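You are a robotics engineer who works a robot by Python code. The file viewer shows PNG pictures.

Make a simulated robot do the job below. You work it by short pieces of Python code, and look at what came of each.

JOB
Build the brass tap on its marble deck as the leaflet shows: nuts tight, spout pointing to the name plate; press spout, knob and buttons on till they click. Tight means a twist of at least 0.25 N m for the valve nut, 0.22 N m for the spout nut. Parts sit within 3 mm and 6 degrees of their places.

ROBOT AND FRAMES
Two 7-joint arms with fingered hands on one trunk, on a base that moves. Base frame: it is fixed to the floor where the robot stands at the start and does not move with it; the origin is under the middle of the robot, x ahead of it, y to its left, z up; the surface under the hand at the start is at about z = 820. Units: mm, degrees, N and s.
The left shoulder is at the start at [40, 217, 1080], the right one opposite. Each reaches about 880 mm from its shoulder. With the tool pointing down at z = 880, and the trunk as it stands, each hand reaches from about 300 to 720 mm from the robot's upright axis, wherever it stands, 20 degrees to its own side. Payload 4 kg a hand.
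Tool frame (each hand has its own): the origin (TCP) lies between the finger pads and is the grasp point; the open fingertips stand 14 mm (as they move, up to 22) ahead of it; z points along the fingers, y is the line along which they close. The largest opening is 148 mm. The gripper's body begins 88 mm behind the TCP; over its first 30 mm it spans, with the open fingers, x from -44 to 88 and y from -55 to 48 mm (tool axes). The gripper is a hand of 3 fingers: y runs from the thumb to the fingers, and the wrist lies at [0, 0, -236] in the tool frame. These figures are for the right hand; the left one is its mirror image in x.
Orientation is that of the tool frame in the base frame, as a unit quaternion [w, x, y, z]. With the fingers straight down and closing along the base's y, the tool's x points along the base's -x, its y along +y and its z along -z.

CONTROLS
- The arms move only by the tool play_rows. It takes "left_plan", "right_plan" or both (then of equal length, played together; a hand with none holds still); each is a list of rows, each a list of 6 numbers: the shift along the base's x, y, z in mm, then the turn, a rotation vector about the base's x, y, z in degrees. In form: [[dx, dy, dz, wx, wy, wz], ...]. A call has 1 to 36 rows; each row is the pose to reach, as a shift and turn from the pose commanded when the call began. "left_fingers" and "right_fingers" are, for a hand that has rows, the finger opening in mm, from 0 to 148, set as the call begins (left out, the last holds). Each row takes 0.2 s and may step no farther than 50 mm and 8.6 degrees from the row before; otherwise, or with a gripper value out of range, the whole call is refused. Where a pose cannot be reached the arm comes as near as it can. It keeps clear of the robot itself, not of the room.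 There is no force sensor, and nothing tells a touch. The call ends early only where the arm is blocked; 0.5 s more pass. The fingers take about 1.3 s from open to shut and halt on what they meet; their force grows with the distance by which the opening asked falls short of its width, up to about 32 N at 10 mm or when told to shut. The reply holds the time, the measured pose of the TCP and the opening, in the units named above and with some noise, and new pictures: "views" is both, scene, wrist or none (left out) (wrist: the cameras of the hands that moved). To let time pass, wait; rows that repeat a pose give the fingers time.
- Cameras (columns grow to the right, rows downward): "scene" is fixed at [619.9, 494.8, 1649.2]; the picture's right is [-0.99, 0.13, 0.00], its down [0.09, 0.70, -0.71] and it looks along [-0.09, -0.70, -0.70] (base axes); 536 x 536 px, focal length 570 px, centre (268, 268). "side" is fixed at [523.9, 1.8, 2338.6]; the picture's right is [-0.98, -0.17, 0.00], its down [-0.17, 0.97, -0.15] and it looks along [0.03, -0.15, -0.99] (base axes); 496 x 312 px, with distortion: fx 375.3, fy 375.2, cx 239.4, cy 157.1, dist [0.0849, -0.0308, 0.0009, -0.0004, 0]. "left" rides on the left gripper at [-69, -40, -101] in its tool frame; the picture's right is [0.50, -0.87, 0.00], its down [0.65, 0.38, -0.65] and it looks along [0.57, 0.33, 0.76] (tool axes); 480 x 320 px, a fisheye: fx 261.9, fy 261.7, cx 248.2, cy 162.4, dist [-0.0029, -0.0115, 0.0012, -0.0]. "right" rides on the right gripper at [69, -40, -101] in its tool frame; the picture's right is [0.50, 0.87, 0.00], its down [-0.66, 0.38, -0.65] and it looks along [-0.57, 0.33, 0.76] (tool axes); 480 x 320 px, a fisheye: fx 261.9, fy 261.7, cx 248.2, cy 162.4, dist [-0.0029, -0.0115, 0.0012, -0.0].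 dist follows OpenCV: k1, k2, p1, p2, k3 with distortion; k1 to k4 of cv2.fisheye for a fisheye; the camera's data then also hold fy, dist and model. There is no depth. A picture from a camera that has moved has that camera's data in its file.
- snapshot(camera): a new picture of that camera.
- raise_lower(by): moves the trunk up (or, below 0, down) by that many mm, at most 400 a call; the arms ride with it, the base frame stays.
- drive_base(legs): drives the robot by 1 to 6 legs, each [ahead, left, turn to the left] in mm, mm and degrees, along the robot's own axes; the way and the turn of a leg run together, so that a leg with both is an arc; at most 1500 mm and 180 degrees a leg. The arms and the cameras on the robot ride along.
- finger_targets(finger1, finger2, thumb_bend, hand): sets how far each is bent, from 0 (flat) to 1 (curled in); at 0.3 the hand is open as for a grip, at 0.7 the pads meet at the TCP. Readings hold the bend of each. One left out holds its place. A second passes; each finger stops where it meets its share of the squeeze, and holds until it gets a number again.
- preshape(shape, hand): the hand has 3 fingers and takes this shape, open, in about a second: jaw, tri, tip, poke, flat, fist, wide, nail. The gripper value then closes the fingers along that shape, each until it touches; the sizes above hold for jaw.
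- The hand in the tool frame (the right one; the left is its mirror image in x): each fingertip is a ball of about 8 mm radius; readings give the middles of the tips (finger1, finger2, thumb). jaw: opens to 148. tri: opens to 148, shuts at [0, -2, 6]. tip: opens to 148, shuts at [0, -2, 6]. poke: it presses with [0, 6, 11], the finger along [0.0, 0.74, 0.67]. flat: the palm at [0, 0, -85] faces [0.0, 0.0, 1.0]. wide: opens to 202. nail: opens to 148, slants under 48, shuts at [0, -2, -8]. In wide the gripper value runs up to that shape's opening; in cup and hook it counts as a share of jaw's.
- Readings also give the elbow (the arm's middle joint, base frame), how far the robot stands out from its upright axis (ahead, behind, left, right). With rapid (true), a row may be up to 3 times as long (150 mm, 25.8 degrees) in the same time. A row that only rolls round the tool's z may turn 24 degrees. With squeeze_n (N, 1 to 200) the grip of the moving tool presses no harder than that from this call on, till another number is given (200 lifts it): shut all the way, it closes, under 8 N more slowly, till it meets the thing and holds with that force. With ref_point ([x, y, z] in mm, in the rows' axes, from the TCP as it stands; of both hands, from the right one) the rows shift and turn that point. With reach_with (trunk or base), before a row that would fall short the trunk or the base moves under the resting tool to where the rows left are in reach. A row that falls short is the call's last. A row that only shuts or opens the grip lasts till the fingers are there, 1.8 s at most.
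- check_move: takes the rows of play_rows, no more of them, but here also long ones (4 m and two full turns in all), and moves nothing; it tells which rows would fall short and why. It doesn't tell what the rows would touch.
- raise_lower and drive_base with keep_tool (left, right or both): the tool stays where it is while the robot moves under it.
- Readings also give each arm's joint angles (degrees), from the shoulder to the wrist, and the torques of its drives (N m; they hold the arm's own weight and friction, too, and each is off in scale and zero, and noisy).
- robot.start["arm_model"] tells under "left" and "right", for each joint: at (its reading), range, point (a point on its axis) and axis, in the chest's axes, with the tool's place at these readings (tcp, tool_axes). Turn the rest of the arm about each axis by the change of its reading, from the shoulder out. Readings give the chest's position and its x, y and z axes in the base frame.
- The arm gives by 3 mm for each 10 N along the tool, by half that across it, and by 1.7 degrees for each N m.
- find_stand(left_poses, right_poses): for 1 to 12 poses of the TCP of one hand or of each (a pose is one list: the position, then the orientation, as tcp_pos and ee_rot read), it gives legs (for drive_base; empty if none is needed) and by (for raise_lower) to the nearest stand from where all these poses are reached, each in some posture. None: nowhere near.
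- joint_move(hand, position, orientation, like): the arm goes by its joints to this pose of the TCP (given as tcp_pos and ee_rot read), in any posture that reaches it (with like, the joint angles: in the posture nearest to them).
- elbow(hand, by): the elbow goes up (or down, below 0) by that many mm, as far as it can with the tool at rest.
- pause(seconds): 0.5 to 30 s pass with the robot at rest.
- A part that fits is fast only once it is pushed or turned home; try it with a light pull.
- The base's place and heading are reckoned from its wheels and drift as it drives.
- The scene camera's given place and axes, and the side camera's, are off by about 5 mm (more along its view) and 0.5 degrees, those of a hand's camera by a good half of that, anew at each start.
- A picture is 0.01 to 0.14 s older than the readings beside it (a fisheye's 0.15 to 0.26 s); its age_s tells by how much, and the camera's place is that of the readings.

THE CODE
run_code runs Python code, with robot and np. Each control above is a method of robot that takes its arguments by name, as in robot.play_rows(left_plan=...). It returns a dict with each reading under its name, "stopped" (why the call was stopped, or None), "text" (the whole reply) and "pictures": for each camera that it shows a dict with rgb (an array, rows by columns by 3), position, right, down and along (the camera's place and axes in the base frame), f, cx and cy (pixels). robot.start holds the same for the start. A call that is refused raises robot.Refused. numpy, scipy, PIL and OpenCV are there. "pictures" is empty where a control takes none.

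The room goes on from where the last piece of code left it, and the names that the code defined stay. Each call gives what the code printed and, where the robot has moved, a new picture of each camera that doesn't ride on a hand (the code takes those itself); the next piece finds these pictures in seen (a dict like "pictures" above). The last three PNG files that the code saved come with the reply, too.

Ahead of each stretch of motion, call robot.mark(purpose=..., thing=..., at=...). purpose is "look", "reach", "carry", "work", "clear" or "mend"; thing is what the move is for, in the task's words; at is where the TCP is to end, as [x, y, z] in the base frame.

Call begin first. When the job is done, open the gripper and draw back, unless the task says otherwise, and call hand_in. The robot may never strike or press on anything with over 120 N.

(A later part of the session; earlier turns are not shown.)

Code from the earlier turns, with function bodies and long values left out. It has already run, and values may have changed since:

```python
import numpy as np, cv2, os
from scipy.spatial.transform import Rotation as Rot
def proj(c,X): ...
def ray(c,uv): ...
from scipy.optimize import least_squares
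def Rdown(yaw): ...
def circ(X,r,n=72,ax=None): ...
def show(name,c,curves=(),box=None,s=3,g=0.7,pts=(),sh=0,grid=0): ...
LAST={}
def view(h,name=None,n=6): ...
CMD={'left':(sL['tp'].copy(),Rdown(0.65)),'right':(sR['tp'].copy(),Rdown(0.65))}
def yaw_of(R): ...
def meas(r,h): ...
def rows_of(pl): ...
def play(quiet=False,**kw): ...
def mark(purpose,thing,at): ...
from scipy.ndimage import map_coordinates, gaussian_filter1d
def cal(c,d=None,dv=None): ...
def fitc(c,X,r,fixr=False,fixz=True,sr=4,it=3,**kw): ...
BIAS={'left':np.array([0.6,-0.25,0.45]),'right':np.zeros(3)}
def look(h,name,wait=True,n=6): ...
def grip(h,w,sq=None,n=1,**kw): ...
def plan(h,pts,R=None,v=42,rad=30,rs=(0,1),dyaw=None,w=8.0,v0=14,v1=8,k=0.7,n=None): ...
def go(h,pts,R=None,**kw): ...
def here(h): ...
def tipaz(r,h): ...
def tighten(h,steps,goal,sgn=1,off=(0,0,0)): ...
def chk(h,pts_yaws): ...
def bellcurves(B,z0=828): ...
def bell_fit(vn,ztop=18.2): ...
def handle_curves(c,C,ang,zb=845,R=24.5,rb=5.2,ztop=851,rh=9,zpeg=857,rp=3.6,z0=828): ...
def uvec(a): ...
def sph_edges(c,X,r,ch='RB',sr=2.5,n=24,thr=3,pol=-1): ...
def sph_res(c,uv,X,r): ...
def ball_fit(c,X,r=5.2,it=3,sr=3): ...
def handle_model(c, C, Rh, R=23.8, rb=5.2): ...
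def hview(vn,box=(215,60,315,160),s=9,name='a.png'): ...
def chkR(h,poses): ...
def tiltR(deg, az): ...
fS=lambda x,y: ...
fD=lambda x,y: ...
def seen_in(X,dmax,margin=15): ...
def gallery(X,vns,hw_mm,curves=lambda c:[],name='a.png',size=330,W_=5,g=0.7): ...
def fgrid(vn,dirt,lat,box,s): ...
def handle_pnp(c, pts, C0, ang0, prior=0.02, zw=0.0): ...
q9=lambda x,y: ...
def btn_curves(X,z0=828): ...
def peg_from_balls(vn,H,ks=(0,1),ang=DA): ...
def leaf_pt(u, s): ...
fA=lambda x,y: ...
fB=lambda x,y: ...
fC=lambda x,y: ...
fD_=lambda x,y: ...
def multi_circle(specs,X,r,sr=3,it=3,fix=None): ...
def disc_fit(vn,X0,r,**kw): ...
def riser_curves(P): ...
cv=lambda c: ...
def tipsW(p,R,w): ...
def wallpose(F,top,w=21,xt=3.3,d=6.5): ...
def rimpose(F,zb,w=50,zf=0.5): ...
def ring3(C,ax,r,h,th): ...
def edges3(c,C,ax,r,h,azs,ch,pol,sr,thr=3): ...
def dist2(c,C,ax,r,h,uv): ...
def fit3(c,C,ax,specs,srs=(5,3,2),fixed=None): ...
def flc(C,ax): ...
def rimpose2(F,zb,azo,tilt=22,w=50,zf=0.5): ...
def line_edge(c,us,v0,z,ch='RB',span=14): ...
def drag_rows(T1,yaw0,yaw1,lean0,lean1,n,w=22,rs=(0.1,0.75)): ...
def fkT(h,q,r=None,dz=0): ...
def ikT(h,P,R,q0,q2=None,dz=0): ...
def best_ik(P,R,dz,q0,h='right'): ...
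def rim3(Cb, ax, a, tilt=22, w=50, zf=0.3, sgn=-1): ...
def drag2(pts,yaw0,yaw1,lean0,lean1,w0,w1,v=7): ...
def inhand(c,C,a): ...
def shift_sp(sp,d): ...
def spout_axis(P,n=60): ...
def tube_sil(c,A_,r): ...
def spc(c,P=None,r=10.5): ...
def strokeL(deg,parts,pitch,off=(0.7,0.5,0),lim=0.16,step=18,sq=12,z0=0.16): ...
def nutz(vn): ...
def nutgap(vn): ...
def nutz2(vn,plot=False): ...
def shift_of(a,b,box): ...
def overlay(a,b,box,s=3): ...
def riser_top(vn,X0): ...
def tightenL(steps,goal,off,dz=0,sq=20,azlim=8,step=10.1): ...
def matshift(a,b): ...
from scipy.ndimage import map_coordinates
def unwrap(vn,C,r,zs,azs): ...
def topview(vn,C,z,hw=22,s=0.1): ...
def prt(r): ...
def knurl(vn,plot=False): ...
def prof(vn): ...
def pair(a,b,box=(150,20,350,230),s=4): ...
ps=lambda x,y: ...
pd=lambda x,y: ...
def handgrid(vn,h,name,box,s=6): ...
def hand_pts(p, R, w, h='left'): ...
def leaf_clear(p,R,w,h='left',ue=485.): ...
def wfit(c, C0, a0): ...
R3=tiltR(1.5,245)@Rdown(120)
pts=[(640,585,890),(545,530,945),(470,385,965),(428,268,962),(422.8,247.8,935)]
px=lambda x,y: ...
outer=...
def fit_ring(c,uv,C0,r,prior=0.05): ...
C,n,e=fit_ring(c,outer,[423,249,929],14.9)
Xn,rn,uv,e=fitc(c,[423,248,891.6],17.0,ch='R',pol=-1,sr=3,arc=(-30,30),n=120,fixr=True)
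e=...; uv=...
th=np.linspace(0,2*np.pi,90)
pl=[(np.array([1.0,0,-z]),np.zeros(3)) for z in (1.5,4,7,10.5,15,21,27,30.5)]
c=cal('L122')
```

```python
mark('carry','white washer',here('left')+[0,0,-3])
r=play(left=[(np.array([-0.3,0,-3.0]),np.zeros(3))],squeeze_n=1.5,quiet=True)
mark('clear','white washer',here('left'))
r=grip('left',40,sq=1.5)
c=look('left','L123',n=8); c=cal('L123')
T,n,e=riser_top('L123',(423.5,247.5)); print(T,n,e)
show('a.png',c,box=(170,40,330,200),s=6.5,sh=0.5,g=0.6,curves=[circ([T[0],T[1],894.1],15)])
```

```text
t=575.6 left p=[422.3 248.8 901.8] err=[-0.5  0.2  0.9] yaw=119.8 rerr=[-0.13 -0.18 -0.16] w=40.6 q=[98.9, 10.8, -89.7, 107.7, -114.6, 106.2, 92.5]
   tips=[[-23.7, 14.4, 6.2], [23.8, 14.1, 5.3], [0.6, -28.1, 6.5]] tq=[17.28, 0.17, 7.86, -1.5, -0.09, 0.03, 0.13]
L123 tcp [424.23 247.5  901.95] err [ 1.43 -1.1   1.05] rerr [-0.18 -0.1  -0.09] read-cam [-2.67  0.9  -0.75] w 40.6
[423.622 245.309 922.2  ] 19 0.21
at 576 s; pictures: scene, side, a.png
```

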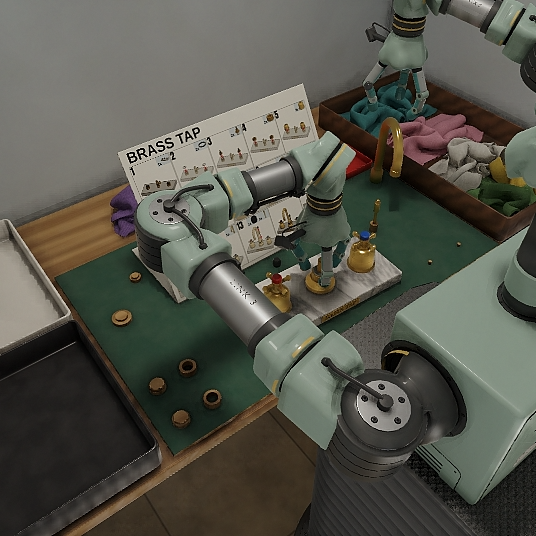

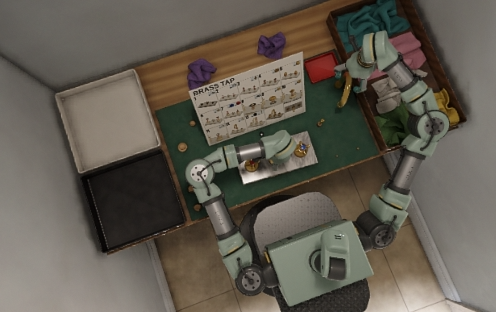

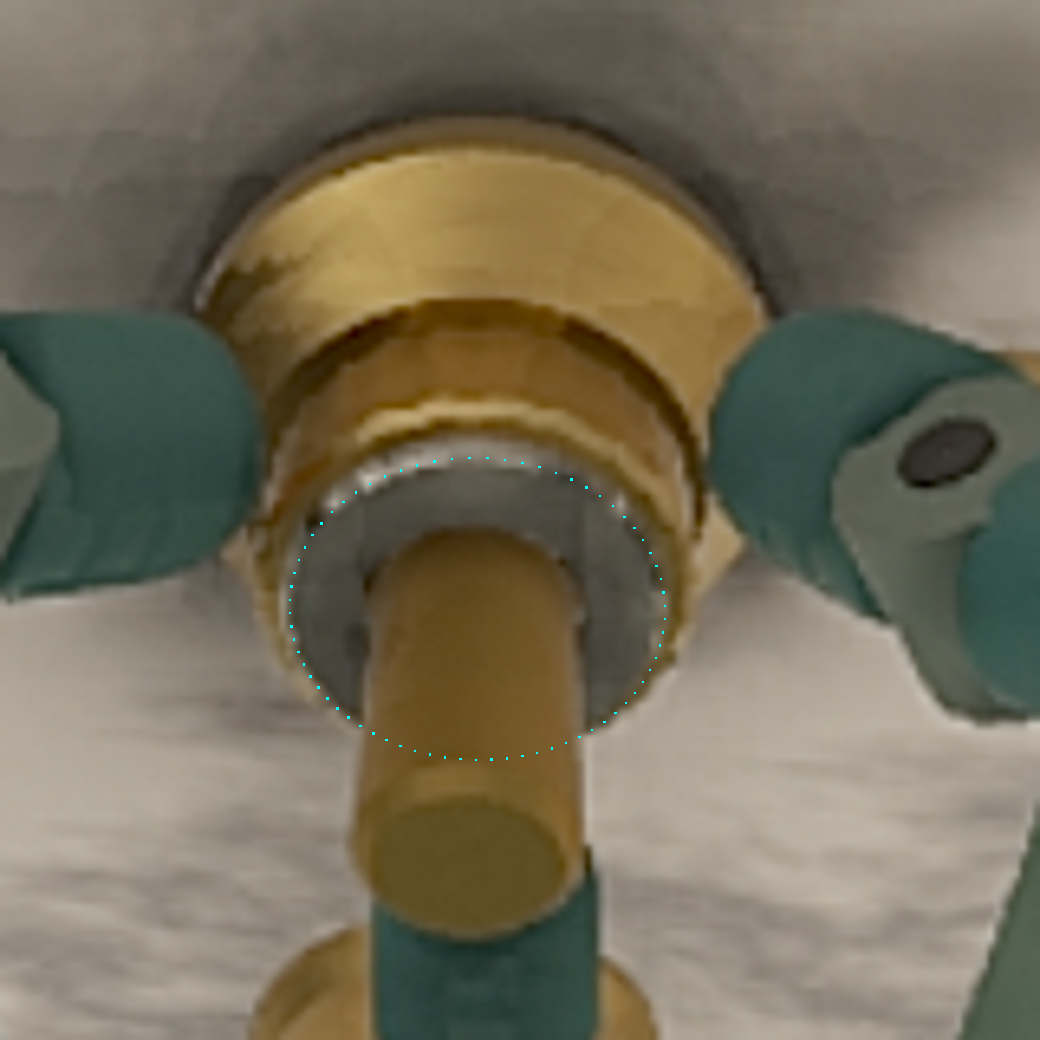

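```python
c=look('right','R80',wait=False,n=8); cs=view('scene','S20',10); cd=view('side','D5',10)
show('a.png',cal('R80'),s=2.5,curves=spc(cal('R80')))
X=np.array([590,-80,930.])
L=seen_in(X,480); print(L[:30])
gallery(X,['S20','D5']+[v for d,v,a in L[:30:4]],130,curves=spc,name='b.png',size=380)
```

```text
R80 tcp [ 582.13  -72.62 1063.43] err [-1.87  0.58  2.73] rerr [-0.06 -0.19  0.06] read-cam [ 2.24 -0.53 -0.21] w 71.1
[(171, 'R37', 66), (245, 'R79', 17), (246, 'R78', 17), (246, 'R80', 17), (285, 'R1', 46), (285, 'R2', 46), (336, 'L17', 79), (337, 'L18', 79), (337, 'L19', 79), (340, 'L16', 78), (341, 'L24', 77), (345, 'L22', 73), (345, 'L23', 74), (367, 'L53', 74), (370, 'L52', 72), (371, 'L51', 71), (377, 'L50', 69), (380, 'R32', 72), (431, 'L97', 80), (432, 'L98', 80), (437, 'L96', 76), (441, 'L94', 74), (441, 'L95', 74)]
at 576 s; pictures: a.png, b.png
```

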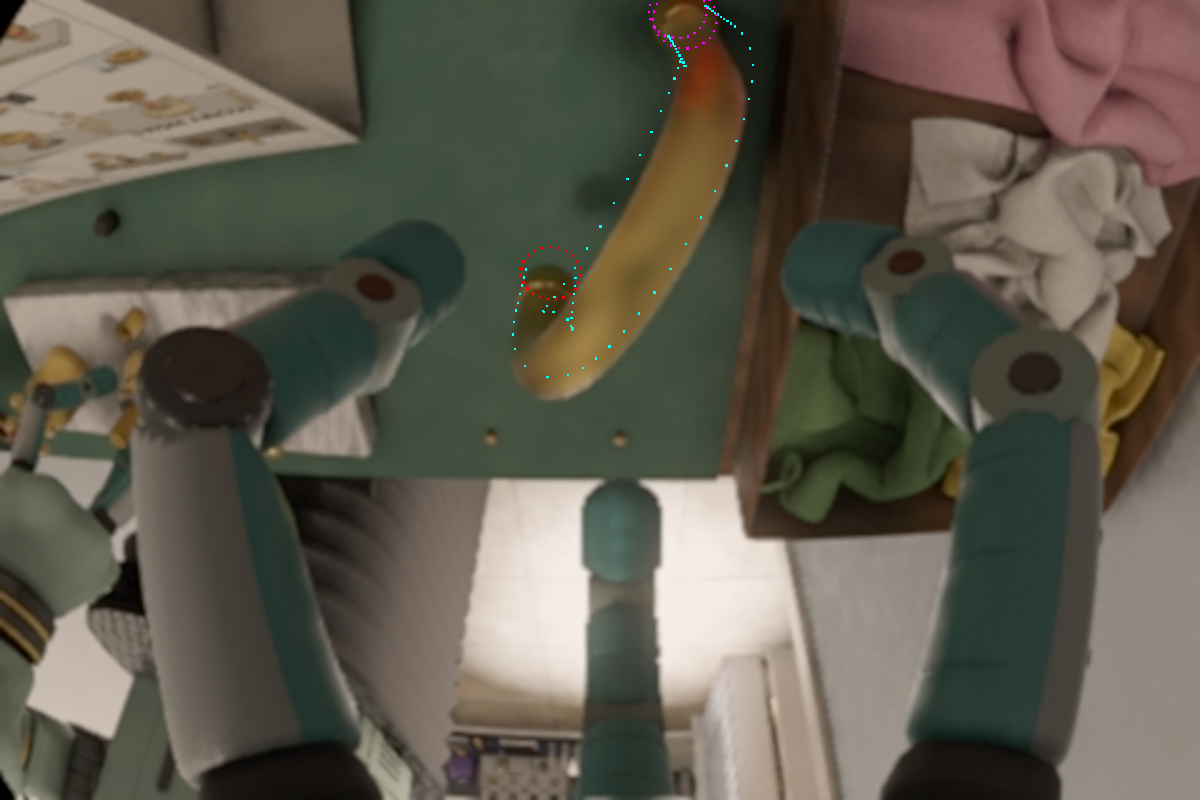

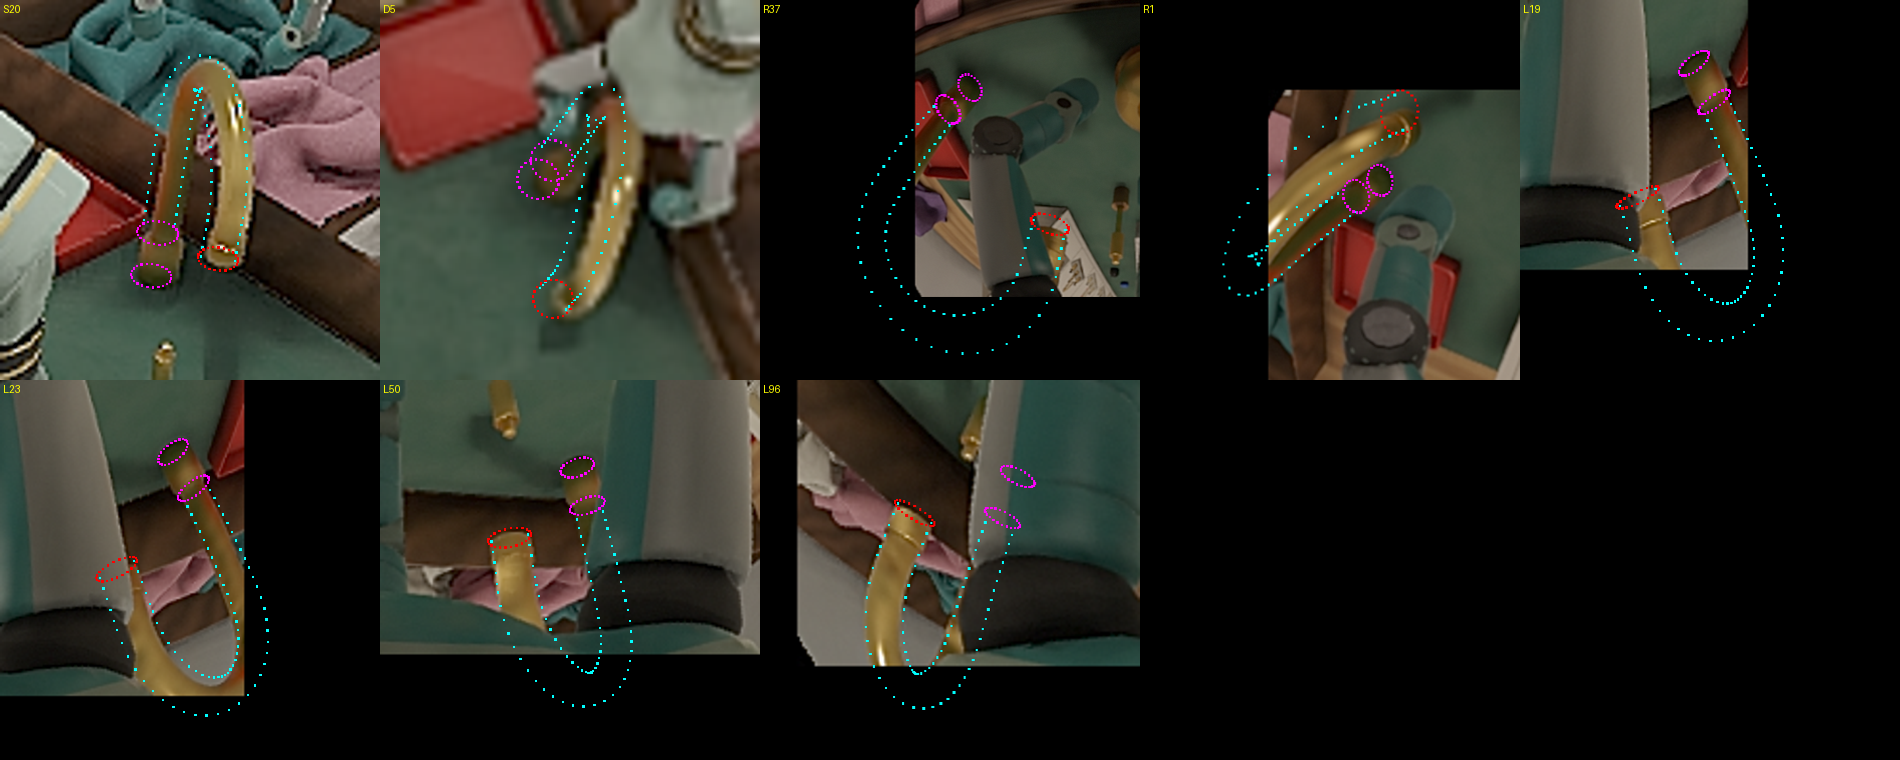

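```python
def sp_local(H,Ra,zn,ang,h0=42):
    s1=[[0,0,h] for h in np.linspace(h0,H,14)]
    s2=[[Ra*(1-np.cos(t)),0,H+Ra*np.sin(t)] for t in np.radians(np.linspace(5,ang,36))]
    t=np.radians(ang); dn=np.array([np.sin(t),0,np.cos(t)]); s3=[np.array(s2[-1])+dn*l for l in np.linspace(3,zn,4)]
    return np.array(s1+s2+s3,float)
def sp_R(psi,tx,ty): return Rot.from_rotvec(np.radians([-ty,tx,0])).as_matrix()@Rot.from_euler('z',psi,degrees=True).as_matrix()
def sil_meas(c,A_,r,sr=3,thr=5):
    a,b=tube_sil(c,A_,r); img=np.asarray(c['rgb'],float); out=[]; s=np.arange(-sr-2,sr+2.01,0.2); ua=proj(c,A_)
    for k,Pn in enumerate((a,b)):
        u=proj(c,Pn); t=np.gradient(u,axis=0); t/=np.linalg.norm(t,axis=1,keepdims=True)+1e-9; nn=np.stack([t[:,1],-t[:,0]],1); nn*=np.sign(((u-ua)*nn).sum(1))[:,None]
        for i in range(len(u)):
            if not(sr+2<u[i,0]<img.shape[1]-sr-2 and sr+2<u[i,1]<img.shape[0]-sr-2) or (Pn[i]-c['position'])@c['along']<10: continue
            p=u[i]+s[:,None]*nn[i]-0.5; pr=np.stack([sum(map_coordinates(img[...,ch],[p[:,1]+q*t[i,1],p[:,0]+q*t[i,0]],order=1,mode='nearest') for q in(-1,0,1))/3 for ch in range(3)],1)
            g=gaussian_filter1d(pr,3,order=1,axis=0)*5; gm=np.linalg.norm(g,axis=1); m=np.abs(s)<=sr; j=np.argmax(np.where(m,gm,-1))
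            inner=pr[max(0,j-9)]
            if gm[j]>thr and abs(s[j])<sr-0.1 and inner[0]>1.35*inner[2] and inner[0]>0.92*inner[1]: out.append((k,i,u[i]+s[j]*nn[i],nn[i]))
    return out
oldv=['R78','R1','R37','L19','L16','L23','L24','L50','L52','L53','R32','L96','L97','L94']; newv=['R80']
def sp_pts(P,new):
    B=np.array([P[0]+new*P[10],P[1]+new*P[11],829.7]); return B+sp_local(*P[3:7])@sp_R(P[2],P[8],P[9]).T
P=np.array([631,-100,151,127,57,18,180,10.3,0,0,-2.7,-4.4],float); P0=P.copy(); sg=np.array([10,10,10,20,10,.01,10,2,1.5,1.5,1,1.])
for it,sr in enumerate([7,5,4,3,2.5,2,2]):
    obs=[(cal(vn),vn in newv,sil_meas(cal(vn),sp_pts(P,vn in newv),P[7],sr)) for vn in oldv+newv]
    def f(P):
        res=[]
        for c,new,o in obs:
            if not o: continue
            sl=[proj(c,x) for x in tube_sil(c,sp_pts(P,new),P[7])]; res+=[(sl[k][i]-u)@n for k,i,u,n in o]
        return np.r_[res,(P-P0)/sg]
    s=least_squares(f,P,loss='cauchy',f_scale=max(0.7,sr/3)); P=s.x; print(P.round(1),len(s.fun),np.median(np.abs(s.fun)).round(2))
SPP=P.copy()
def spcur(c,new):
    a,b=tube_sil(c,sp_pts(SPP,new),SPP[7]); B=np.array([SPP[0]+new*SPP[10],SPP[1]+new*SPP[11],829.7]); return [np.r_[a,b],np.r_[circ(B,14,24),circ(B+[0,0,36],14,24)]]
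show('a.png',cal('R80'),s=5,box=(180,0,330,180),curves=spcur(cal('R80'),1))
gallery(np.array([590,-80,930.]),['R78','R1','R37','L19','L23','L50','L52','R32','L96','L94'],120,curves=lambda c:spcur(c,0),name='b.png',size=380)
```

```text
[630.  -97.6 151.1 133.4  55.4  18.  181.4  10.   -1.5   0.6  -1.9  -2.8] 540 0.68
[631.6 -99.2 150.7 136.   54.9  18.  180.9  10.1  -2.8   1.5  -2.6  -2.6] 555 0.38
[631.6 -99.4 150.6 136.2  54.7  18.  181.6  10.2  -3.    1.6  -2.8  -2.5] 572 0.34
[631.7 -99.6 150.6 136.5  54.6  18.  181.8  10.2  -3.1   1.7  -2.9  -2.5] 574 0.27
[631.8 -99.6 150.6 136.4  54.6  18.  182.2  10.2  -3.1   1.7  -2.9  -2.5] 586 0.3
[631.8 -99.7 150.5 136.4  54.6  18.  182.1  10.2  -3.1   1.7  -3.1  -2.4] 592 0.23
[631.8 -99.7 150.5 136.4  54.6  18.  182.   10.2  -3.1   1.7  -3.   -2.4] 592 0.21
at 576 s; pictures: a.png, b.png
```

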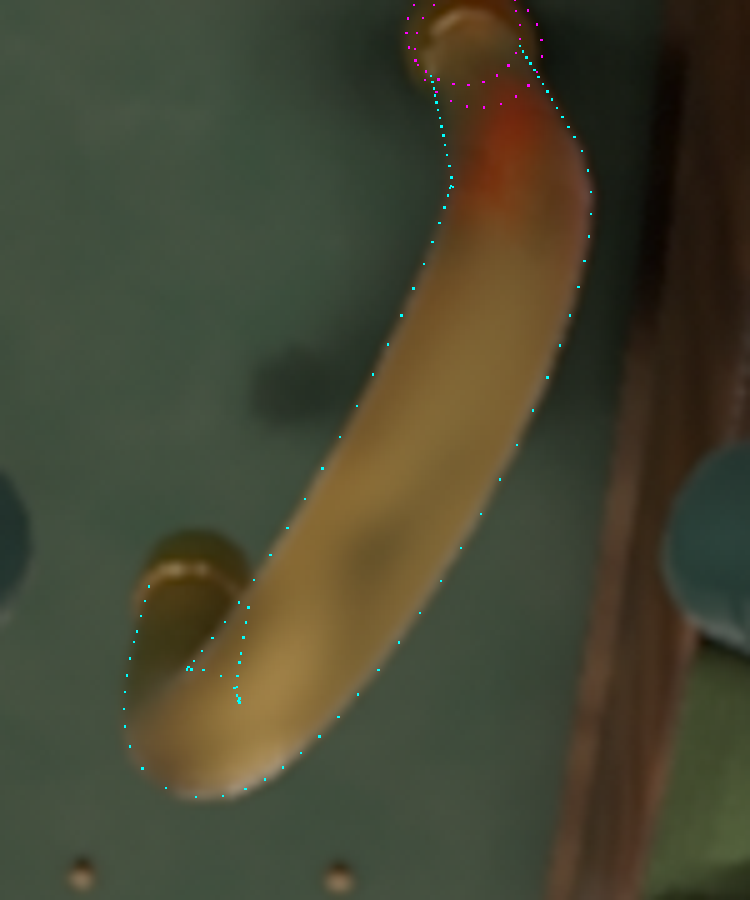

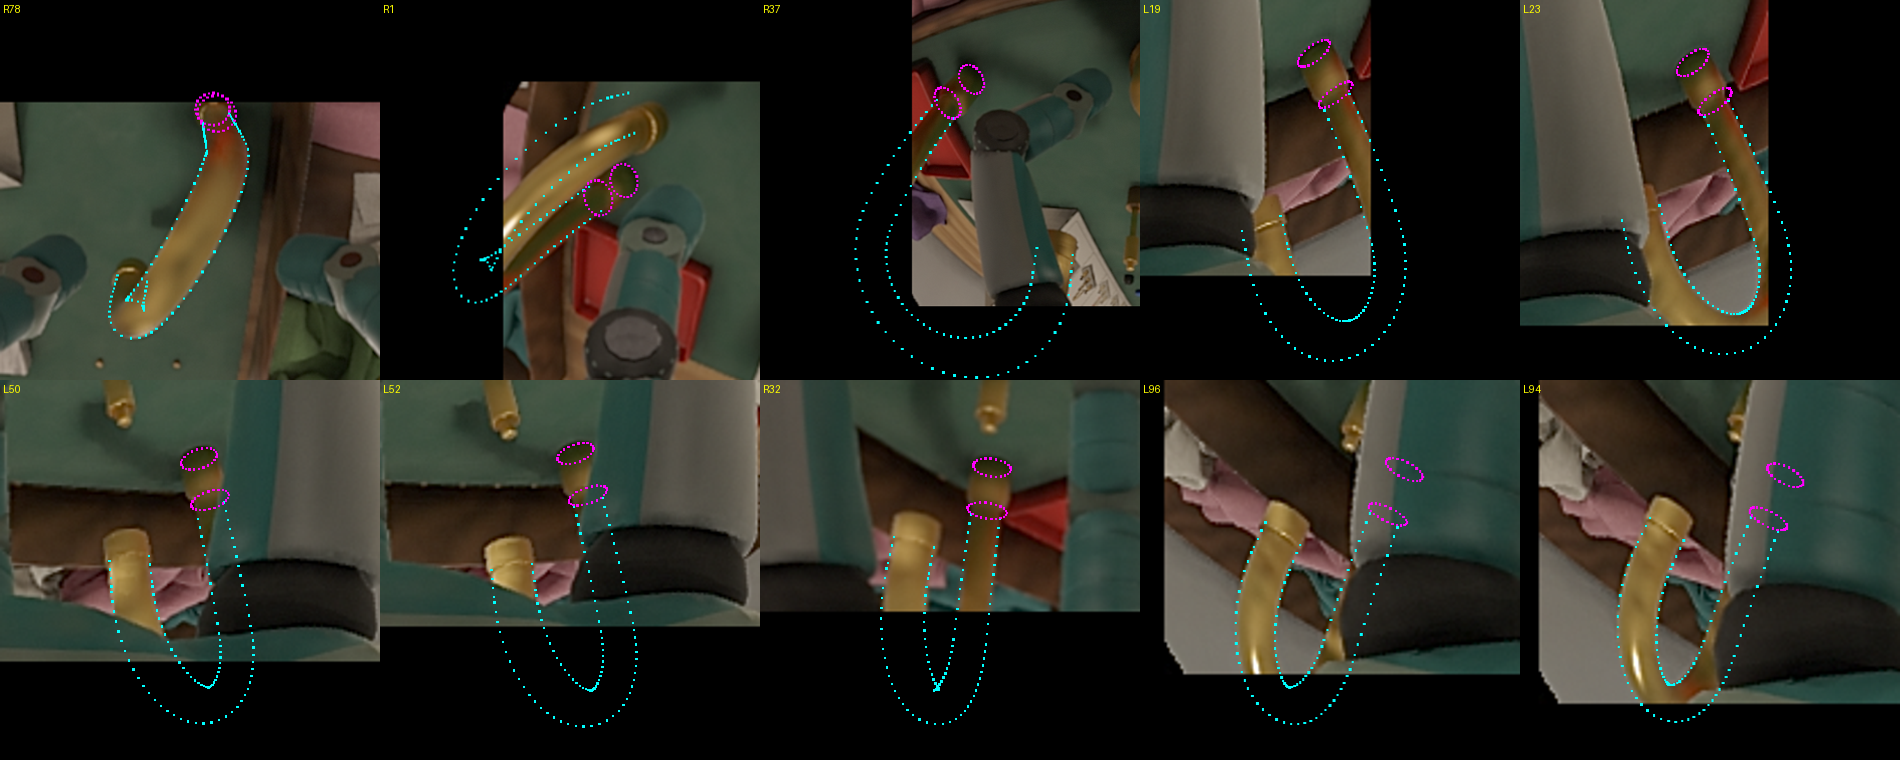

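```python
RS0=np.array([423.5,247.1])
def camproj(h,p,R,X):
    base=cal('L123' if h=='left' else 'R80'); M=R@base['tR'].T; q=dict(base); q['position']=p+M@(base['position']-base['tp'])
    for k in ('right','down','along'): q[k]=M@base[k]
    return proj(q,X),q['position']
pts3=np.array([[*RS0,z] for z in (892,922,960,1000,1040)])
for p,yaw,t,az in [((470,395,972),100,20,250),((470,395,972),112,20,255),((465,390,968),118,18,255),((470,395,972),85,20,250)]:
    R=tiltR(t,az)@Rdown(yaw); uv,cp=camproj('left',np.array(p,float),R,pts3); print(p,yaw,t,uv.round().tolist(),cp.round(),leaf_clear(np.array(p,float),R,60)[0],tipsW(np.array(p,float),R,60).round().tolist())
B=np.array([SPP[0]+SPP[10],SPP[1]+SPP[11],829.7]); Rs=sp_R(SPP[2],SPP[8],SPP[9]); NK=B+Rs@[0,0,124.]; print('neck',NK)
print(chkR('right',[((NK[0],NK[1],1050),Rdown(60.5)),(NK+[0,0,6],Rdown(60.5)),((NK[0],NK[1],1065),Rdown(60.5)),((430,247,1065),tiltR(8,177)@Rdown(87)),((423,247,1024),tiltR(8,177)@Rdown(87))]))
print(LAST['r']['right_joint torques'],LAST['r']['right_joint angles'])
```

```text
(470, 395, 972) 100 20 [[252.0, 158.0], [253.0, 182.0], [253.0, 215.0], [254.0, 252.0], [254.0, 292.0]] [ 508.  495. 1043.] 94.9 [[457.0, 360.0, 979.0], [444.0, 421.0, 960.0], [506.0, 399.0, 960.0]]
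(470, 395, 972) 112 20 [[228.0, 157.0], [226.0, 181.0], [224.0, 213.0], [221.0, 251.0], [218.0, 291.0]] [ 490.  500. 1043.] 96.8 [[465.0, 358.0, 979.0], [439.0, 416.0, 961.0], [504.0, 406.0, 959.0]]
(465, 390, 968) 118 18 [[220.0, 161.0], [217.0, 185.0], [212.0, 219.0], [208.0, 257.0], [203.0, 298.0]] [ 477.  493. 1044.] 101.1 [[464.0, 352.0, 974.0], [432.0, 408.0, 959.0], [498.0, 405.0, 954.0]]
(470, 395, 972) 85 20 [[279.0, 154.0], [283.0, 177.0], [288.0, 210.0], [294.0, 248.0], [300.0, 287.0]] [ 526.  485. 1044.] 96.4 [[448.0, 364.0, 979.0], [453.0, 426.0, 957.0], [507.0, 389.0, 963.0]]
neck [621.977 -98.363 953.458]
right hand would fall short: row 4, 5 (row 4: the arm would meet the other arm; short by 98.0 mm and 6.0 degrees; the last pose is in reach with the trunk moved by -200.0 mm; with reach_with the robot looks for a place from which the rows are in reach)
right fingertips at the last pose, as now bent (base frame): [[381.0, -242.0, 1022.0], [448.0, -208.0, 1021.0], [443.0, -283.0, 1012.0]]
[17.49, -4.51, 5.4, -2.14, 0.02, 0.0, -0.05] [121.0, 42.0, -105.5, 67.6, -118.7, 130.4, -83.0]
at 576 s; pictures: scene, side
```

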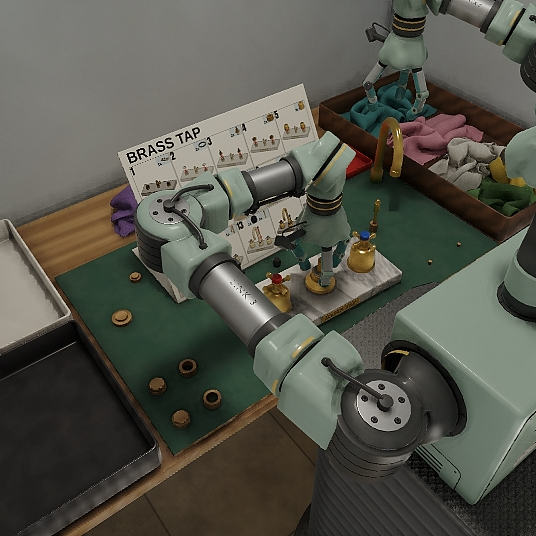

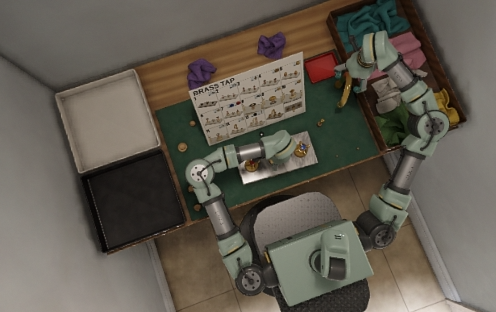

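```python
def chk2(L,Rr):
    a={}
    for h,poses in (('left',L),('right',Rr)):
        p0,R0=CMD[h]; a[h+'_plan']=rows_of([(np.array(p,float)-BIAS[h]-p0,Rot.from_matrix(R@R0.T).as_rotvec()) for p,R in poses])
    return robot.check_move(**a)['text']
PLw=np.array([475,392,970.]); RLw=tiltR(18,255)@Rdown(118)
print(camproj('left',PLw,RLw,pts3)[0].round().tolist())
for tl in (0,8,12):
    Rr=[((NK[0],NK[1],1050),Rdown(60.5)),(NK+[0,0,6],Rdown(60.5)),((NK[0],NK[1],1065),Rdown(60.5)),((430,247,1065),tiltR(tl,177)@Rdown(87)),((423,247,1024),tiltR(tl,177)@Rdown(87))]
    print(tl,chk2([((424,247,965),CMD['left'][1])]+[(PLw,RLw)]*4,Rr))
print(robot.start['arm_model']['right'])
```

```text
[[212.0, 160.0], [208.0, 184.0], [203.0, 217.0], [198.0, 255.0], [193.0, 295.0]]
0 every row is in reach
left fingertips at the last pose, as now bent (base frame): [[576.0, -191.0, 962.0], [552.0, -231.0, 973.0], [598.0, -233.0, 958.0]]
right fingertips at the last pose, as now bent (base frame): [[381.0, -242.0, 1018.0], [448.0, -209.0, 1018.0], [443.0, -284.0, 1018.0]]
8 every row is in reach
left fingertips at the last pose, as now bent (base frame): [[576.0, -191.0, 962.0], [552.0, -231.0, 973.0], [598.0, -233.0, 958.0]]
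right fingertips at the last pose, as now bent (base frame): [[381.0, -242.0, 1022.0], [448.0, -208.0, 1021.0], [443.0, -283.0, 1012.0]]
12 every row is in reach
left fingertips at the last pose, as now bent (base frame): [[576.0, -191.0, 962.0], [552.0, -231.0, 973.0], [598.0, -233.0, 958.0]]
right fingertips at the last pose, as now bent (base frame): [[381.0, -242.0, 1023.0], [448.0, -208.0, 1023.0], [442.0, -282.0, 1010.0]]
{'at': [112.02, 33.98, -89.13, 93.98, -115.75, 126.85, 107.11], 'range': [[-66.0, 170.0], [-23.0, 147.0], [-147.0, 147.0], [2.0, 144.0], [-164.0, 164.0], [-164.0, 164.0], [-172.0, 172.0]], 'point': [[34.8, -146.7, 1.0], [34.8, -216.9, 0.9], [118.9, -278.1, 35.4], [330.4, -396.1, 122.6], [395.1, -334.2, 150.6], [481.4, -170.6, 189.1], [481.8, -170.6, 134.1]], 'axis': [[0.0, -1.0, -0.0003], [0.3794, 0.0003, -0.9252], [0.7672, -0.5591, 0.3144], [-0.3872, -0.0129, 0.9219], [0.4568, 0.8659, 0.204], [-0.2505, 0.828, -0.5017], [0.0083, 0.0007, -1.0]], 'slides': [False, False, False, False, False, False, False], 'tcp': [483.3, -170.5, -46.5], 'tool_axes': [[-1.0, 0.0001, -0.0083], [0.0001, 1.0, 0.0007], [0.0083, 0.0007, -1.0]]}
at 576 s; pictures: scene, side
```

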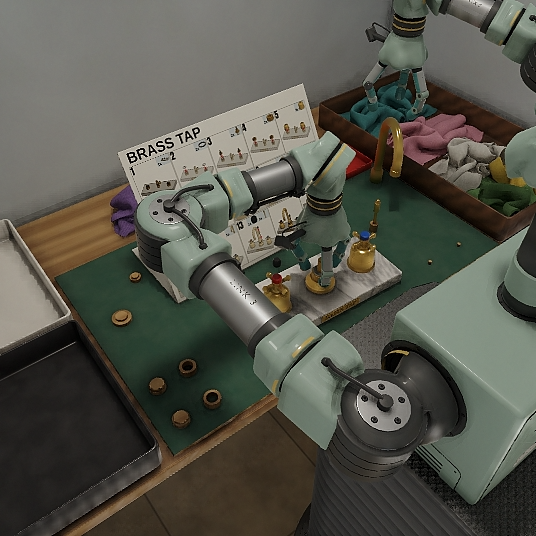

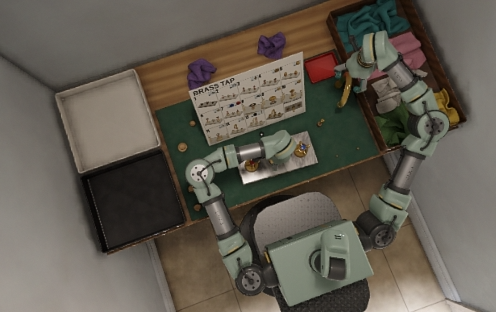

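```python
BIAS['right']=np.array([-1.2,0.4,2.2]); BIAS['left']=np.array([1.0,-0.5,0.8])
RG=tiltR(3,150.5)@Rdown(60.5)
hl=here('left'); pL=plan('left',np.array([(hl[0],hl[1],972),PLw])-BIAS['left'],RLw,v=30,rad=25,rs=(0.35,1))
axR=-RG[:,2]; TG=NK+6*axR; hov=TG+axR*48
pR=plan('right',np.array([TG+axR*98,hov])-BIAS['right'],RG,v=30,rad=14,rs=(0,0.55))
print(len(pL),len(pR),TG.round(1),hov.round(1))
# clearance of the right fingers from the spout on the way
A_=sp_pts(SPP,1); cl=[]
for s,rv in pR:
    C,r_=hand_pts(here('right')+s,Rot.from_rotvec(rv).as_matrix()@CMD['right'][1],60,'right'); cl.append(round((np.linalg.norm(C[:,None]-A_[None],axis=2)-r_[:,None]).min()-10.2,1))
print(cl); assert min(cl)>8
mark('reach','spout',TG)
r=play(left=pL,right=pR,right_fingers=60,squeeze_n=20)
c=look('right','R81'); c=look('left','L124',wait=False)
show('a.png',cal('R81'),s=2.5,curves=spcur(cal('R81'),1)); show('b.png',cal('L124'),s=2.5,curves=[circ([*RS0,922.2],6.4),circ([*RS0,894.1],15)])
```

```text
9 15 [622.3 -98.5 959.5] [ 624.4  -99.8 1007.4]
[np.float64(25.1), np.float64(23.2), np.float64(21.6), np.float64(20.7), np.float64(20.3), np.float64(20.7), np.float64(21.9), np.float64(23.7), np.float64(26.1), np.float64(28.5), np.float64(30.4), np.float64(31.5), np.float64(19.2), np.float64(14.9), np.float64(14.2)]
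t=579.9 left p=[474.8 393.  971.2] err=[0.8 0.5 2. ] yaw=116.6 rerr=[ 0.08 -0.02 -0.  ] w=40.5 q=[99.0, 38.9, -81.3, 105.5, -102.1, 105.8, 63.0]
   tips=[[-23.7, 14.4, 6.2], [23.8, 14.9, 5.1], [0.6, -28.1, 6.5]] tq=[16.56, -0.9, 7.95, -1.18, 0.04, 0.0, 0.16]
t=579.9 right p=[ 622.8 -100.  1007.8] err=[-2.9  0.2  2.6] yaw=60.8 rerr=[-0.15 -0.07  0.33] w=60.0 q=[108.8, 38.1, -96.5, 50.7, -129.1, 133.3, -6.0]
   tips=[[32.2, 18.8, 6.5], [-32.0, 19.6, 6.7], [0.0, -38.7, 5.8]] tq=[19.21, -2.52, 4.91, -1.09, 0.06, -0.05, -0.06]
R81 tcp [ 624.58  -99.61 1007.99] err [-1.06  0.54  2.8 ] rerr [-0.11 -0.05  0.3 ] read-cam [-0.71  0.51 -0.31] w 60.0
L124 tcp [475.63 391.75 971.11] err [ 1.63 -0.75  1.91] rerr [ 0.12  0.12 -0.  ] read-cam [-1.4   1.24 -0.18] w 40.5
at 580 s; pictures: scene, side, a.png, b.png
```

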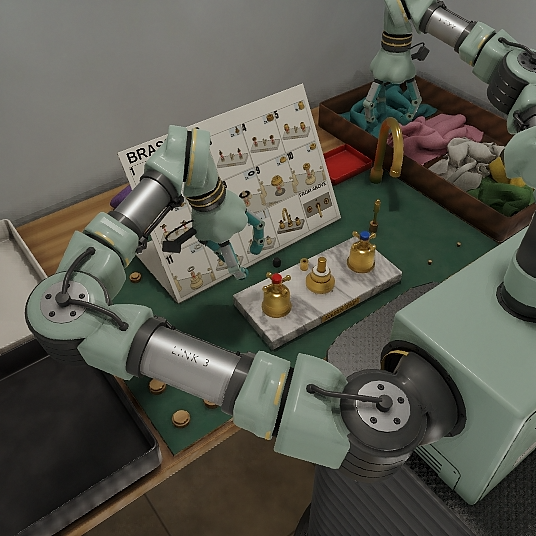

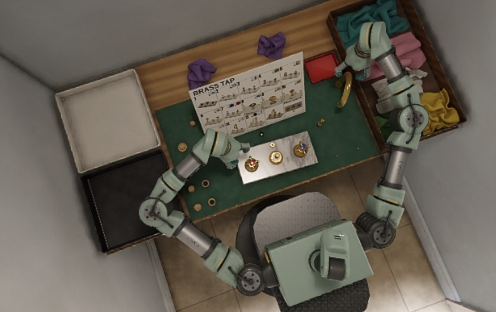

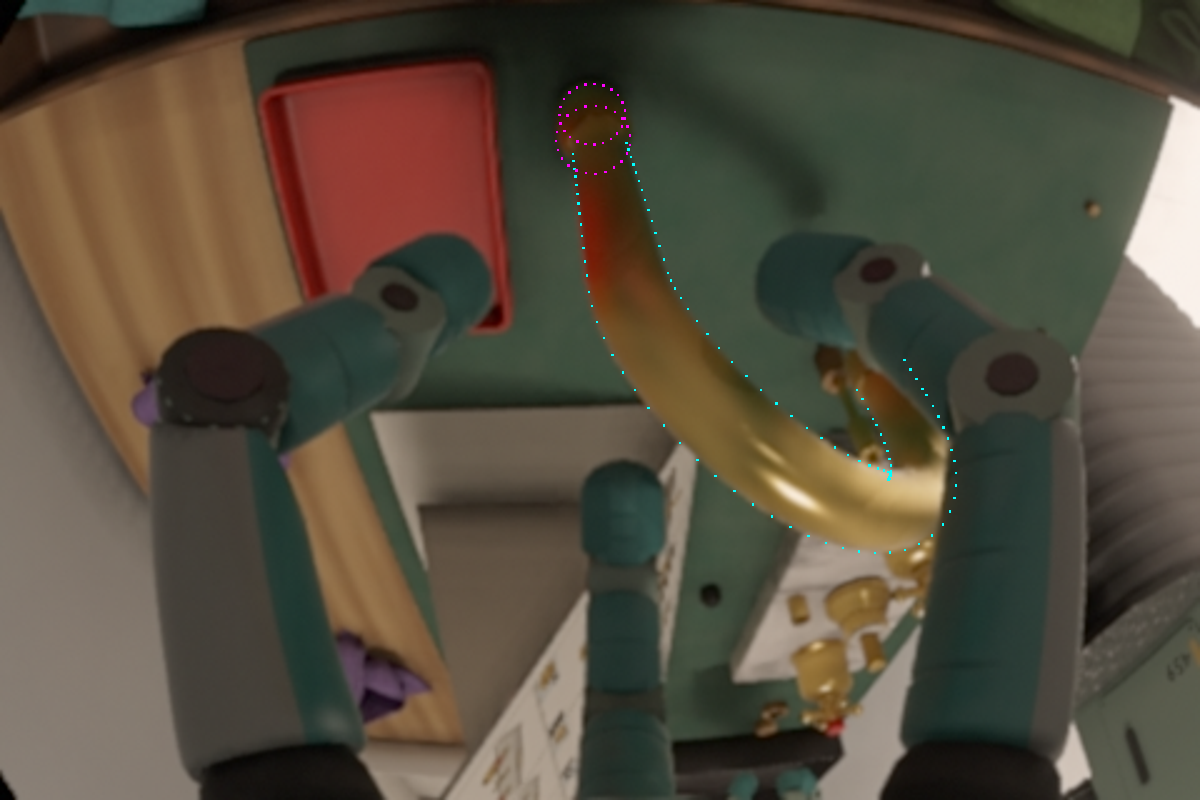

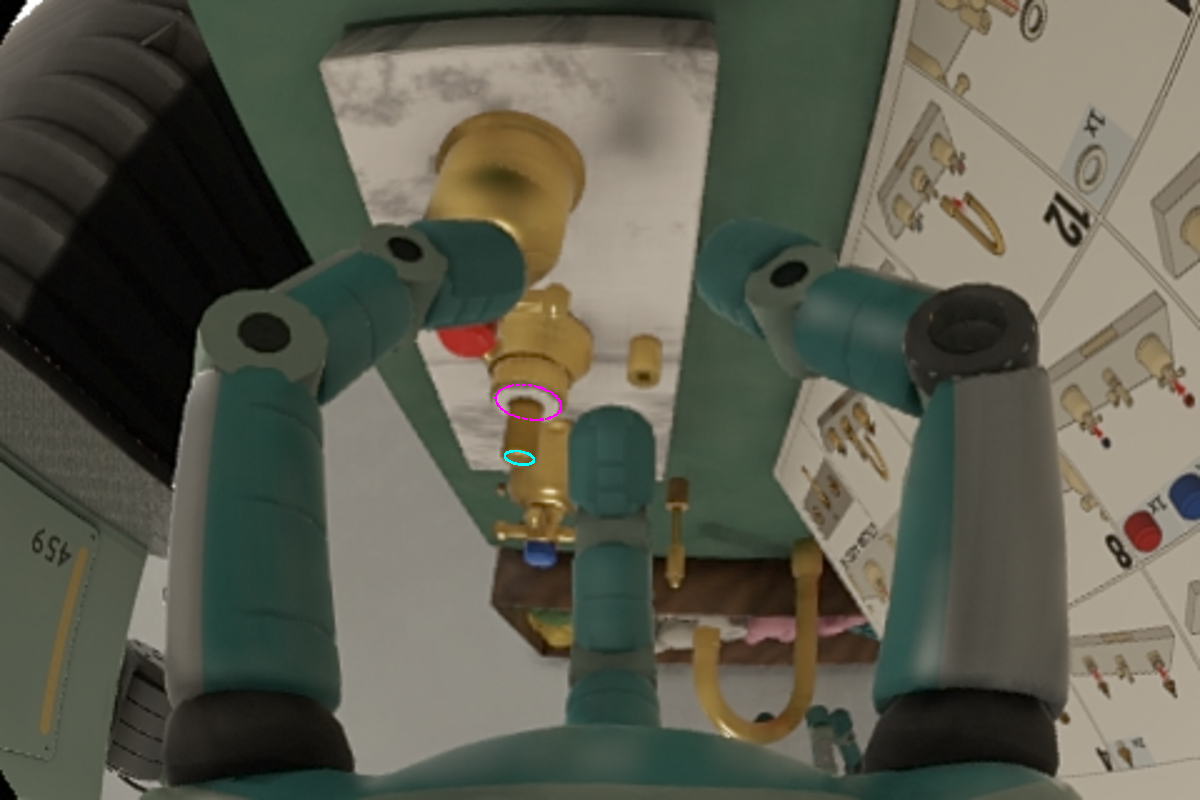

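```python
newv=['R80','R81','L124']; P=SPP.copy()
for it,sr in enumerate([3,2.5,2]):
    obs=[(cal(vn),vn in newv,sil_meas(cal(vn),sp_pts(P,vn in newv),P[7],sr)) for vn in [v for v in oldv if v!='R1']+newv]
    s=least_squares(f,P,loss='cauchy',f_scale=0.7); P=s.x; print(P.round(1),len(s.fun),np.median(np.abs(s.fun)).round(2))
SPP=P.copy(); B=np.array([SPP[0]+SPP[10],SPP[1]+SPP[11],829.7]); Rs=sp_R(SPP[2],SPP[8],SPP[9]); NK=B+Rs@[0,0,124.]; print('neck',NK)
TG=NK+6*axR; BIAS['right']=np.array([-1.3,0.5,2.4])
C,r_=hand_pts(TG,RG,60,'right'); A_=sp_pts(SPP,1); print('clear',(np.linalg.norm(C[:,None]-A_[None],axis=2)-r_[:,None]).min()-10.2, 'arch top in tool z',((A_-TG)@RG[:,2]).min()-10.2)
mark('reach','spout',TG)
r=go('right',[TG],v=20,v0=12,v1=6,f=44,squeeze_n=20)
c=look('right','R82')
def fit_spout(vns,X0,psi,tx,ty,hq=0,srs=(5,3,2,2),sg=(8,8,8,10,8,8),quiet=False):
    # pose of the spout: X0 = point of the neck at height hq
    Lc=sp_local(*SPP[3:7])-[0,0,hq]; q0=np.r_[X0,psi,tx,ty]; q=q0.copy(); pts=lambda q:q[:3]+Lc@sp_R(*q[3:]).T
    for sr in srs:
        ob=[(cal(vn),sil_meas(cal(vn),pts(q),SPP[7],sr)) for vn in vns]
        def g(q):
            res=[]
            for c,o in ob:
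                sl=[proj(c,x) for x in tube_sil(c,pts(q),SPP[7])]; res+=[(sl[k][i]-u)@n for k,i,u,n in o]
            return np.r_[res,(q-q0)/np.array(sg)]
        s=least_squares(g,q,loss='cauchy',f_scale=max(0.6,sr/3)); q=s.x
    Rq=sp_R(*q[3:]); base=q[:3]-Rq@[0,0,hq]
    if not quiet: print('spout',q.round(2),'base',base.round(2),'n',[len(o) for c,o in ob],'med',np.median(np.abs(s.fun)).round(2))
    return q,base,Rq
def sp_curves(c,base,Rq):
    A_=base+sp_local(*SPP[3:7])@Rq.T; a,b=tube_sil(c,A_,SPP[7]); th=np.linspace(0,2*np.pi,40)
    return [np.r_[a,b],np.r_[ring3(base,Rq[:,2],14,0,th)[0],ring3(base,Rq[:,2],14,36,th)[0]]]
q,base,Rq=fit_spout(['R82'],NK,SPP[2],SPP[8],SPP[9],hq=124,sg=(2,2,1,1,.5,.5))
c=cal('R82'); print('neck in hand',(c['tR'].T@(q[:3]-c['tp'])).round(2))
show('a.png',c,s=2.5,curves=sp_curves(c,base,Rq))
```

```text
[631.5 -99.2 150.5 135.8  54.8  18.  182.6  10.1  -3.    1.5  -2.9  -2.4] 740 0.34
[631.6 -99.3 150.5 135.8  54.8  18.  182.9  10.1  -3.    1.5  -2.9  -2.4] 753 0.31
[631.5 -99.3 150.5 135.7  54.8  18.  182.8  10.1  -2.9   1.5  -2.9  -2.4] 765 0.38
neck [622.25  -98.389 953.493]
clear 19.097623193869705 arch top in tool z -64.56698891478572
t=581.7 right p=[623.3 -99.2 958.9] err=[-0.5 -0.1  1.8] yaw=60.8 rerr=[-0.05 -0.13  0.32] w=45.3 q=[102.8, 41.0, -92.8, 56.8, -128.4, 127.4, 0.9]
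   tips=[[27.1, 14.9, 6.2], [-26.2, 15.3, 5.8], [-0.6, -30.3, 5.7]] tq=[19.2, -1.46, 5.4, -0.78, 0.03, -0.01, -0.04]
R82 tcp [623.74 -99.33 959.58] err [-0.09 -0.28  2.5 ] rerr [-0.08 -0.03  0.31] read-cam [ 1.59  1.26 -0.97] w 43.6
spout [622.58 -97.9  953.04 150.19  -2.98   1.31] base [ 629.03 -100.74  829.24] n [62] med 0.21
neck in hand [-0.69  1.37  6.62]
at 582 s; pictures: scene, side, a.png
```

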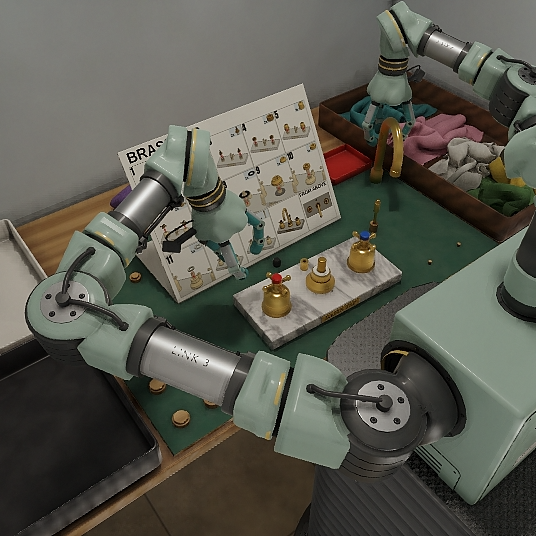

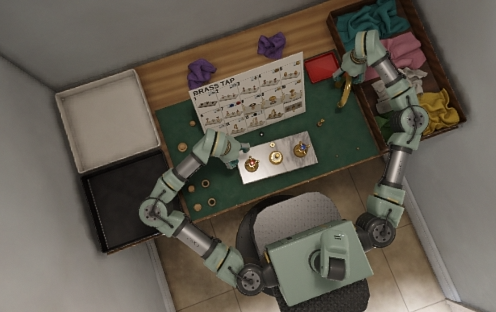

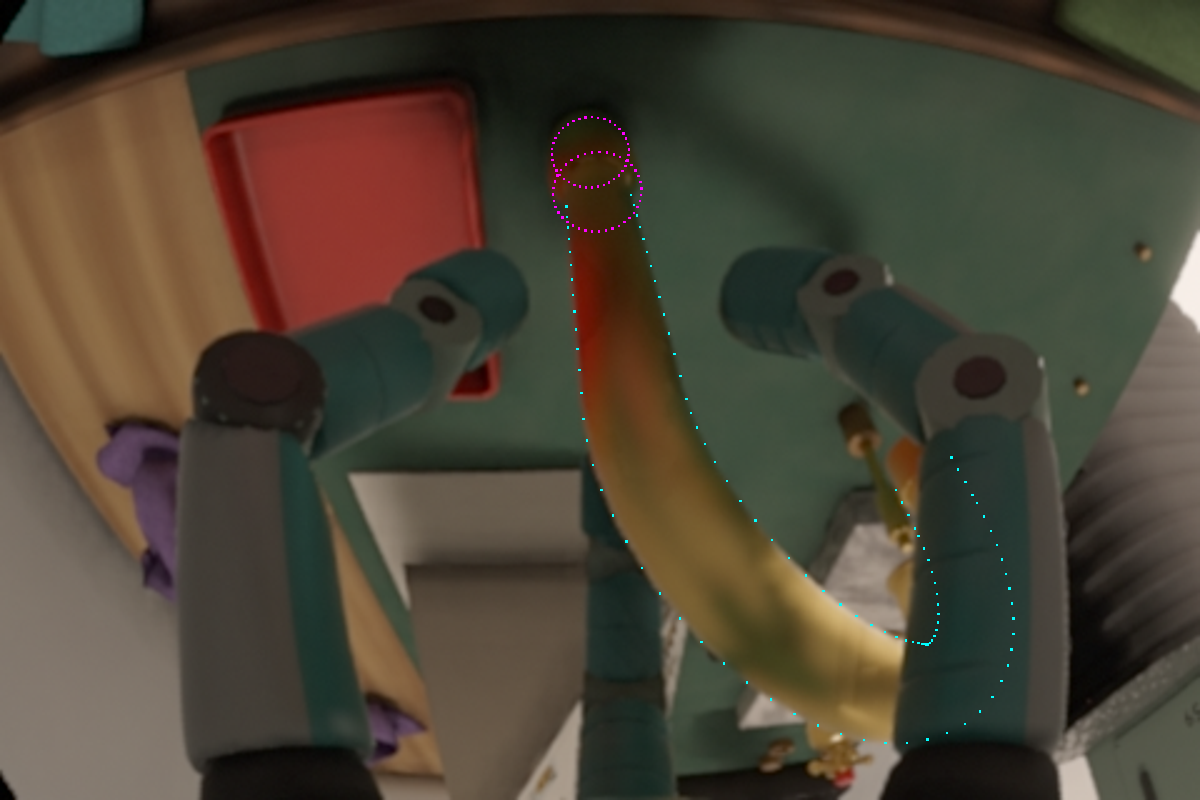

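```python
def prR(r):
    p,R=meas(r,'right'); e=np.degrees(Rot.from_matrix(R@CMD['right'][1].T).as_rotvec()); tq=r['right_joint torques']; t=np.array(r['right_fingertips'])
    print(round(r['time'],1),p.round(1),'yaw',round(yaw_of(R),1),'lag',e.round(2),'tq',tq,'err',(p-CMD['right'][0]).round(1),'az',tipaz(r,'right'),'rho',np.hypot(t[:,0],t[:,1]).round(1),'z',t[:,2],'w',r['right_width'])
r=play(right=[(np.array([-1.0,1.1,0]),np.zeros(3))]*4,right_fingers=0,squeeze_n=18,quiet=True); prR(r)
c=look('right','R83',n=3); prR(LAST['r'])
q,base,Rq=fit_spout(['R83'],q[:3],*q[3:],hq=124,sg=(3,3,2,3,3,3))
def sp_inhand(vn,q,Rq):
    c=cal(vn); a=c['tR'].T@(-Rq[:,2]); e=c['tR'].T@Rq[:,0]; print('neck in hand',(c['tR'].T@(q[:3]-c['tp'])).round(2),'tilt in hand',np.degrees(a[:2]).round(1),'arch az in hand',np.degrees(np.arctan2(e[1],e[0])).round(1))
sp_inhand('R83',q,Rq)
t=np.array(LAST['r']['right_fingertips']); assert 14<np.hypot(t[:,0],t[:,1]).mean()<21 and np.abs(tipaz(LAST['r'],'right')-np.array([30,150,-90])).max()<20
mark('carry','spout',(423,247,1060))
r=go('right',[here('right')+[0,0,42]],v=16,v0=6,v1=12,squeeze_n=18,quiet=True); prR(r)
c=look('right','R84',n=3); prR(LAST['r']); look('left','L125',wait=False,n=3)
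q,base,Rq=fit_spout(['R84','L125'],q[:3]+[0,0,42],*q[3:],hq=124,srs=(8,5,3,2),sg=(3,3,3,4,6,6)); sp_inhand('R84',q,Rq)
show('a.png',cal('R84'),s=2.5,curves=sp_curves(cal('R84'),base,Rq)); show('b.png',cal('L125'),s=6,box=(255,180,375,320),curves=sp_curves(cal('L125'),base,Rq))
```

```text
583.6 [622.1 -98.4 959.6] yaw 60.8 lag [-0.05 -0.13  0.32] tq [19.04, -1.88, 5.33, -0.68, 0.0, 0.01, -0.04] err [-0.7 -0.4  2.5] az [ 32. 148. -89.] rho [17.5 16.5 17.5] z [6.3 6.3 7.5] w 16.2
R83 tcp [622.06 -97.27 959.12] err [-0.77  0.67  2.04] rerr [-0.15 -0.01  0.33] read-cam [ 0.98 -0.4   0.96] w 14.8
584.1 [621.2 -98.2 959.5] yaw 60.8 lag [-0.15 -0.07  0.33] tq [19.52, -1.47, 5.7, -0.67, 0.1, 0.05, 0.0] err [-1.6 -0.3  2.4] az [ 34. 151. -88.] rho [15.5 14.  15.3] z [5.6 5.4 5.6] w 14.8
spout [621.36 -96.44 954.32 153.64  -3.18   1.56] base [628.24 -99.81 830.56] n [52] med 0.25
neck in hand [-0.4   0.77  4.85] tilt in hand [-0.3 -6.4] arch az in hand 87.2
586.0 [ 623.5  -96.7 1002.2] yaw 60.6 lag [-0.22 -0.17  0.1 ] tq [21.09, -2.3, 5.01, -1.23, 0.12, 0.08, -0.14] err [0.7 1.2 3.1] az [ 34. 146. -90.] rho [15.5 14.9 15.5] z [5.6 4.5 4.5] w 15.4
R84 tcp [ 623.64  -96.59 1002.28] err [0.82 1.36 3.2 ] rerr [-0.15 -0.16  0.17] read-cam [ 1.04 -1.18 -1.31] w 15.3
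586.5 [ 622.9  -98.  1001.3] yaw 60.6 lag [-0.22 -0.17  0.1 ] tq [21.09, -2.65, 5.23, -1.27, 0.11, 0.12, -0.04] err [ 0.  -0.   2.2] az [ 34. 146. -90.] rho [15.5 14.9 15.5] z [5.6 4.5 4.5] w 15.3
L125 tcp [475.75 391.57 971.04] err [ 1.75 -0.93  1.84] rerr [0.12 0.12 0.  ] read-cam [-1.4   1.23 -0.06] w 40.5
spout [622.56 -96.29 996.48 149.91  -6.94   2.56] base [ 637.54 -101.82  873.51] n [49, 52] med 0.37
neck in hand [0.26 0.8  5.85] tilt in hand [ -1.2 -10. ] arch az in hand 90.9
at 587 s; pictures: scene, side, a.png, b.png
```

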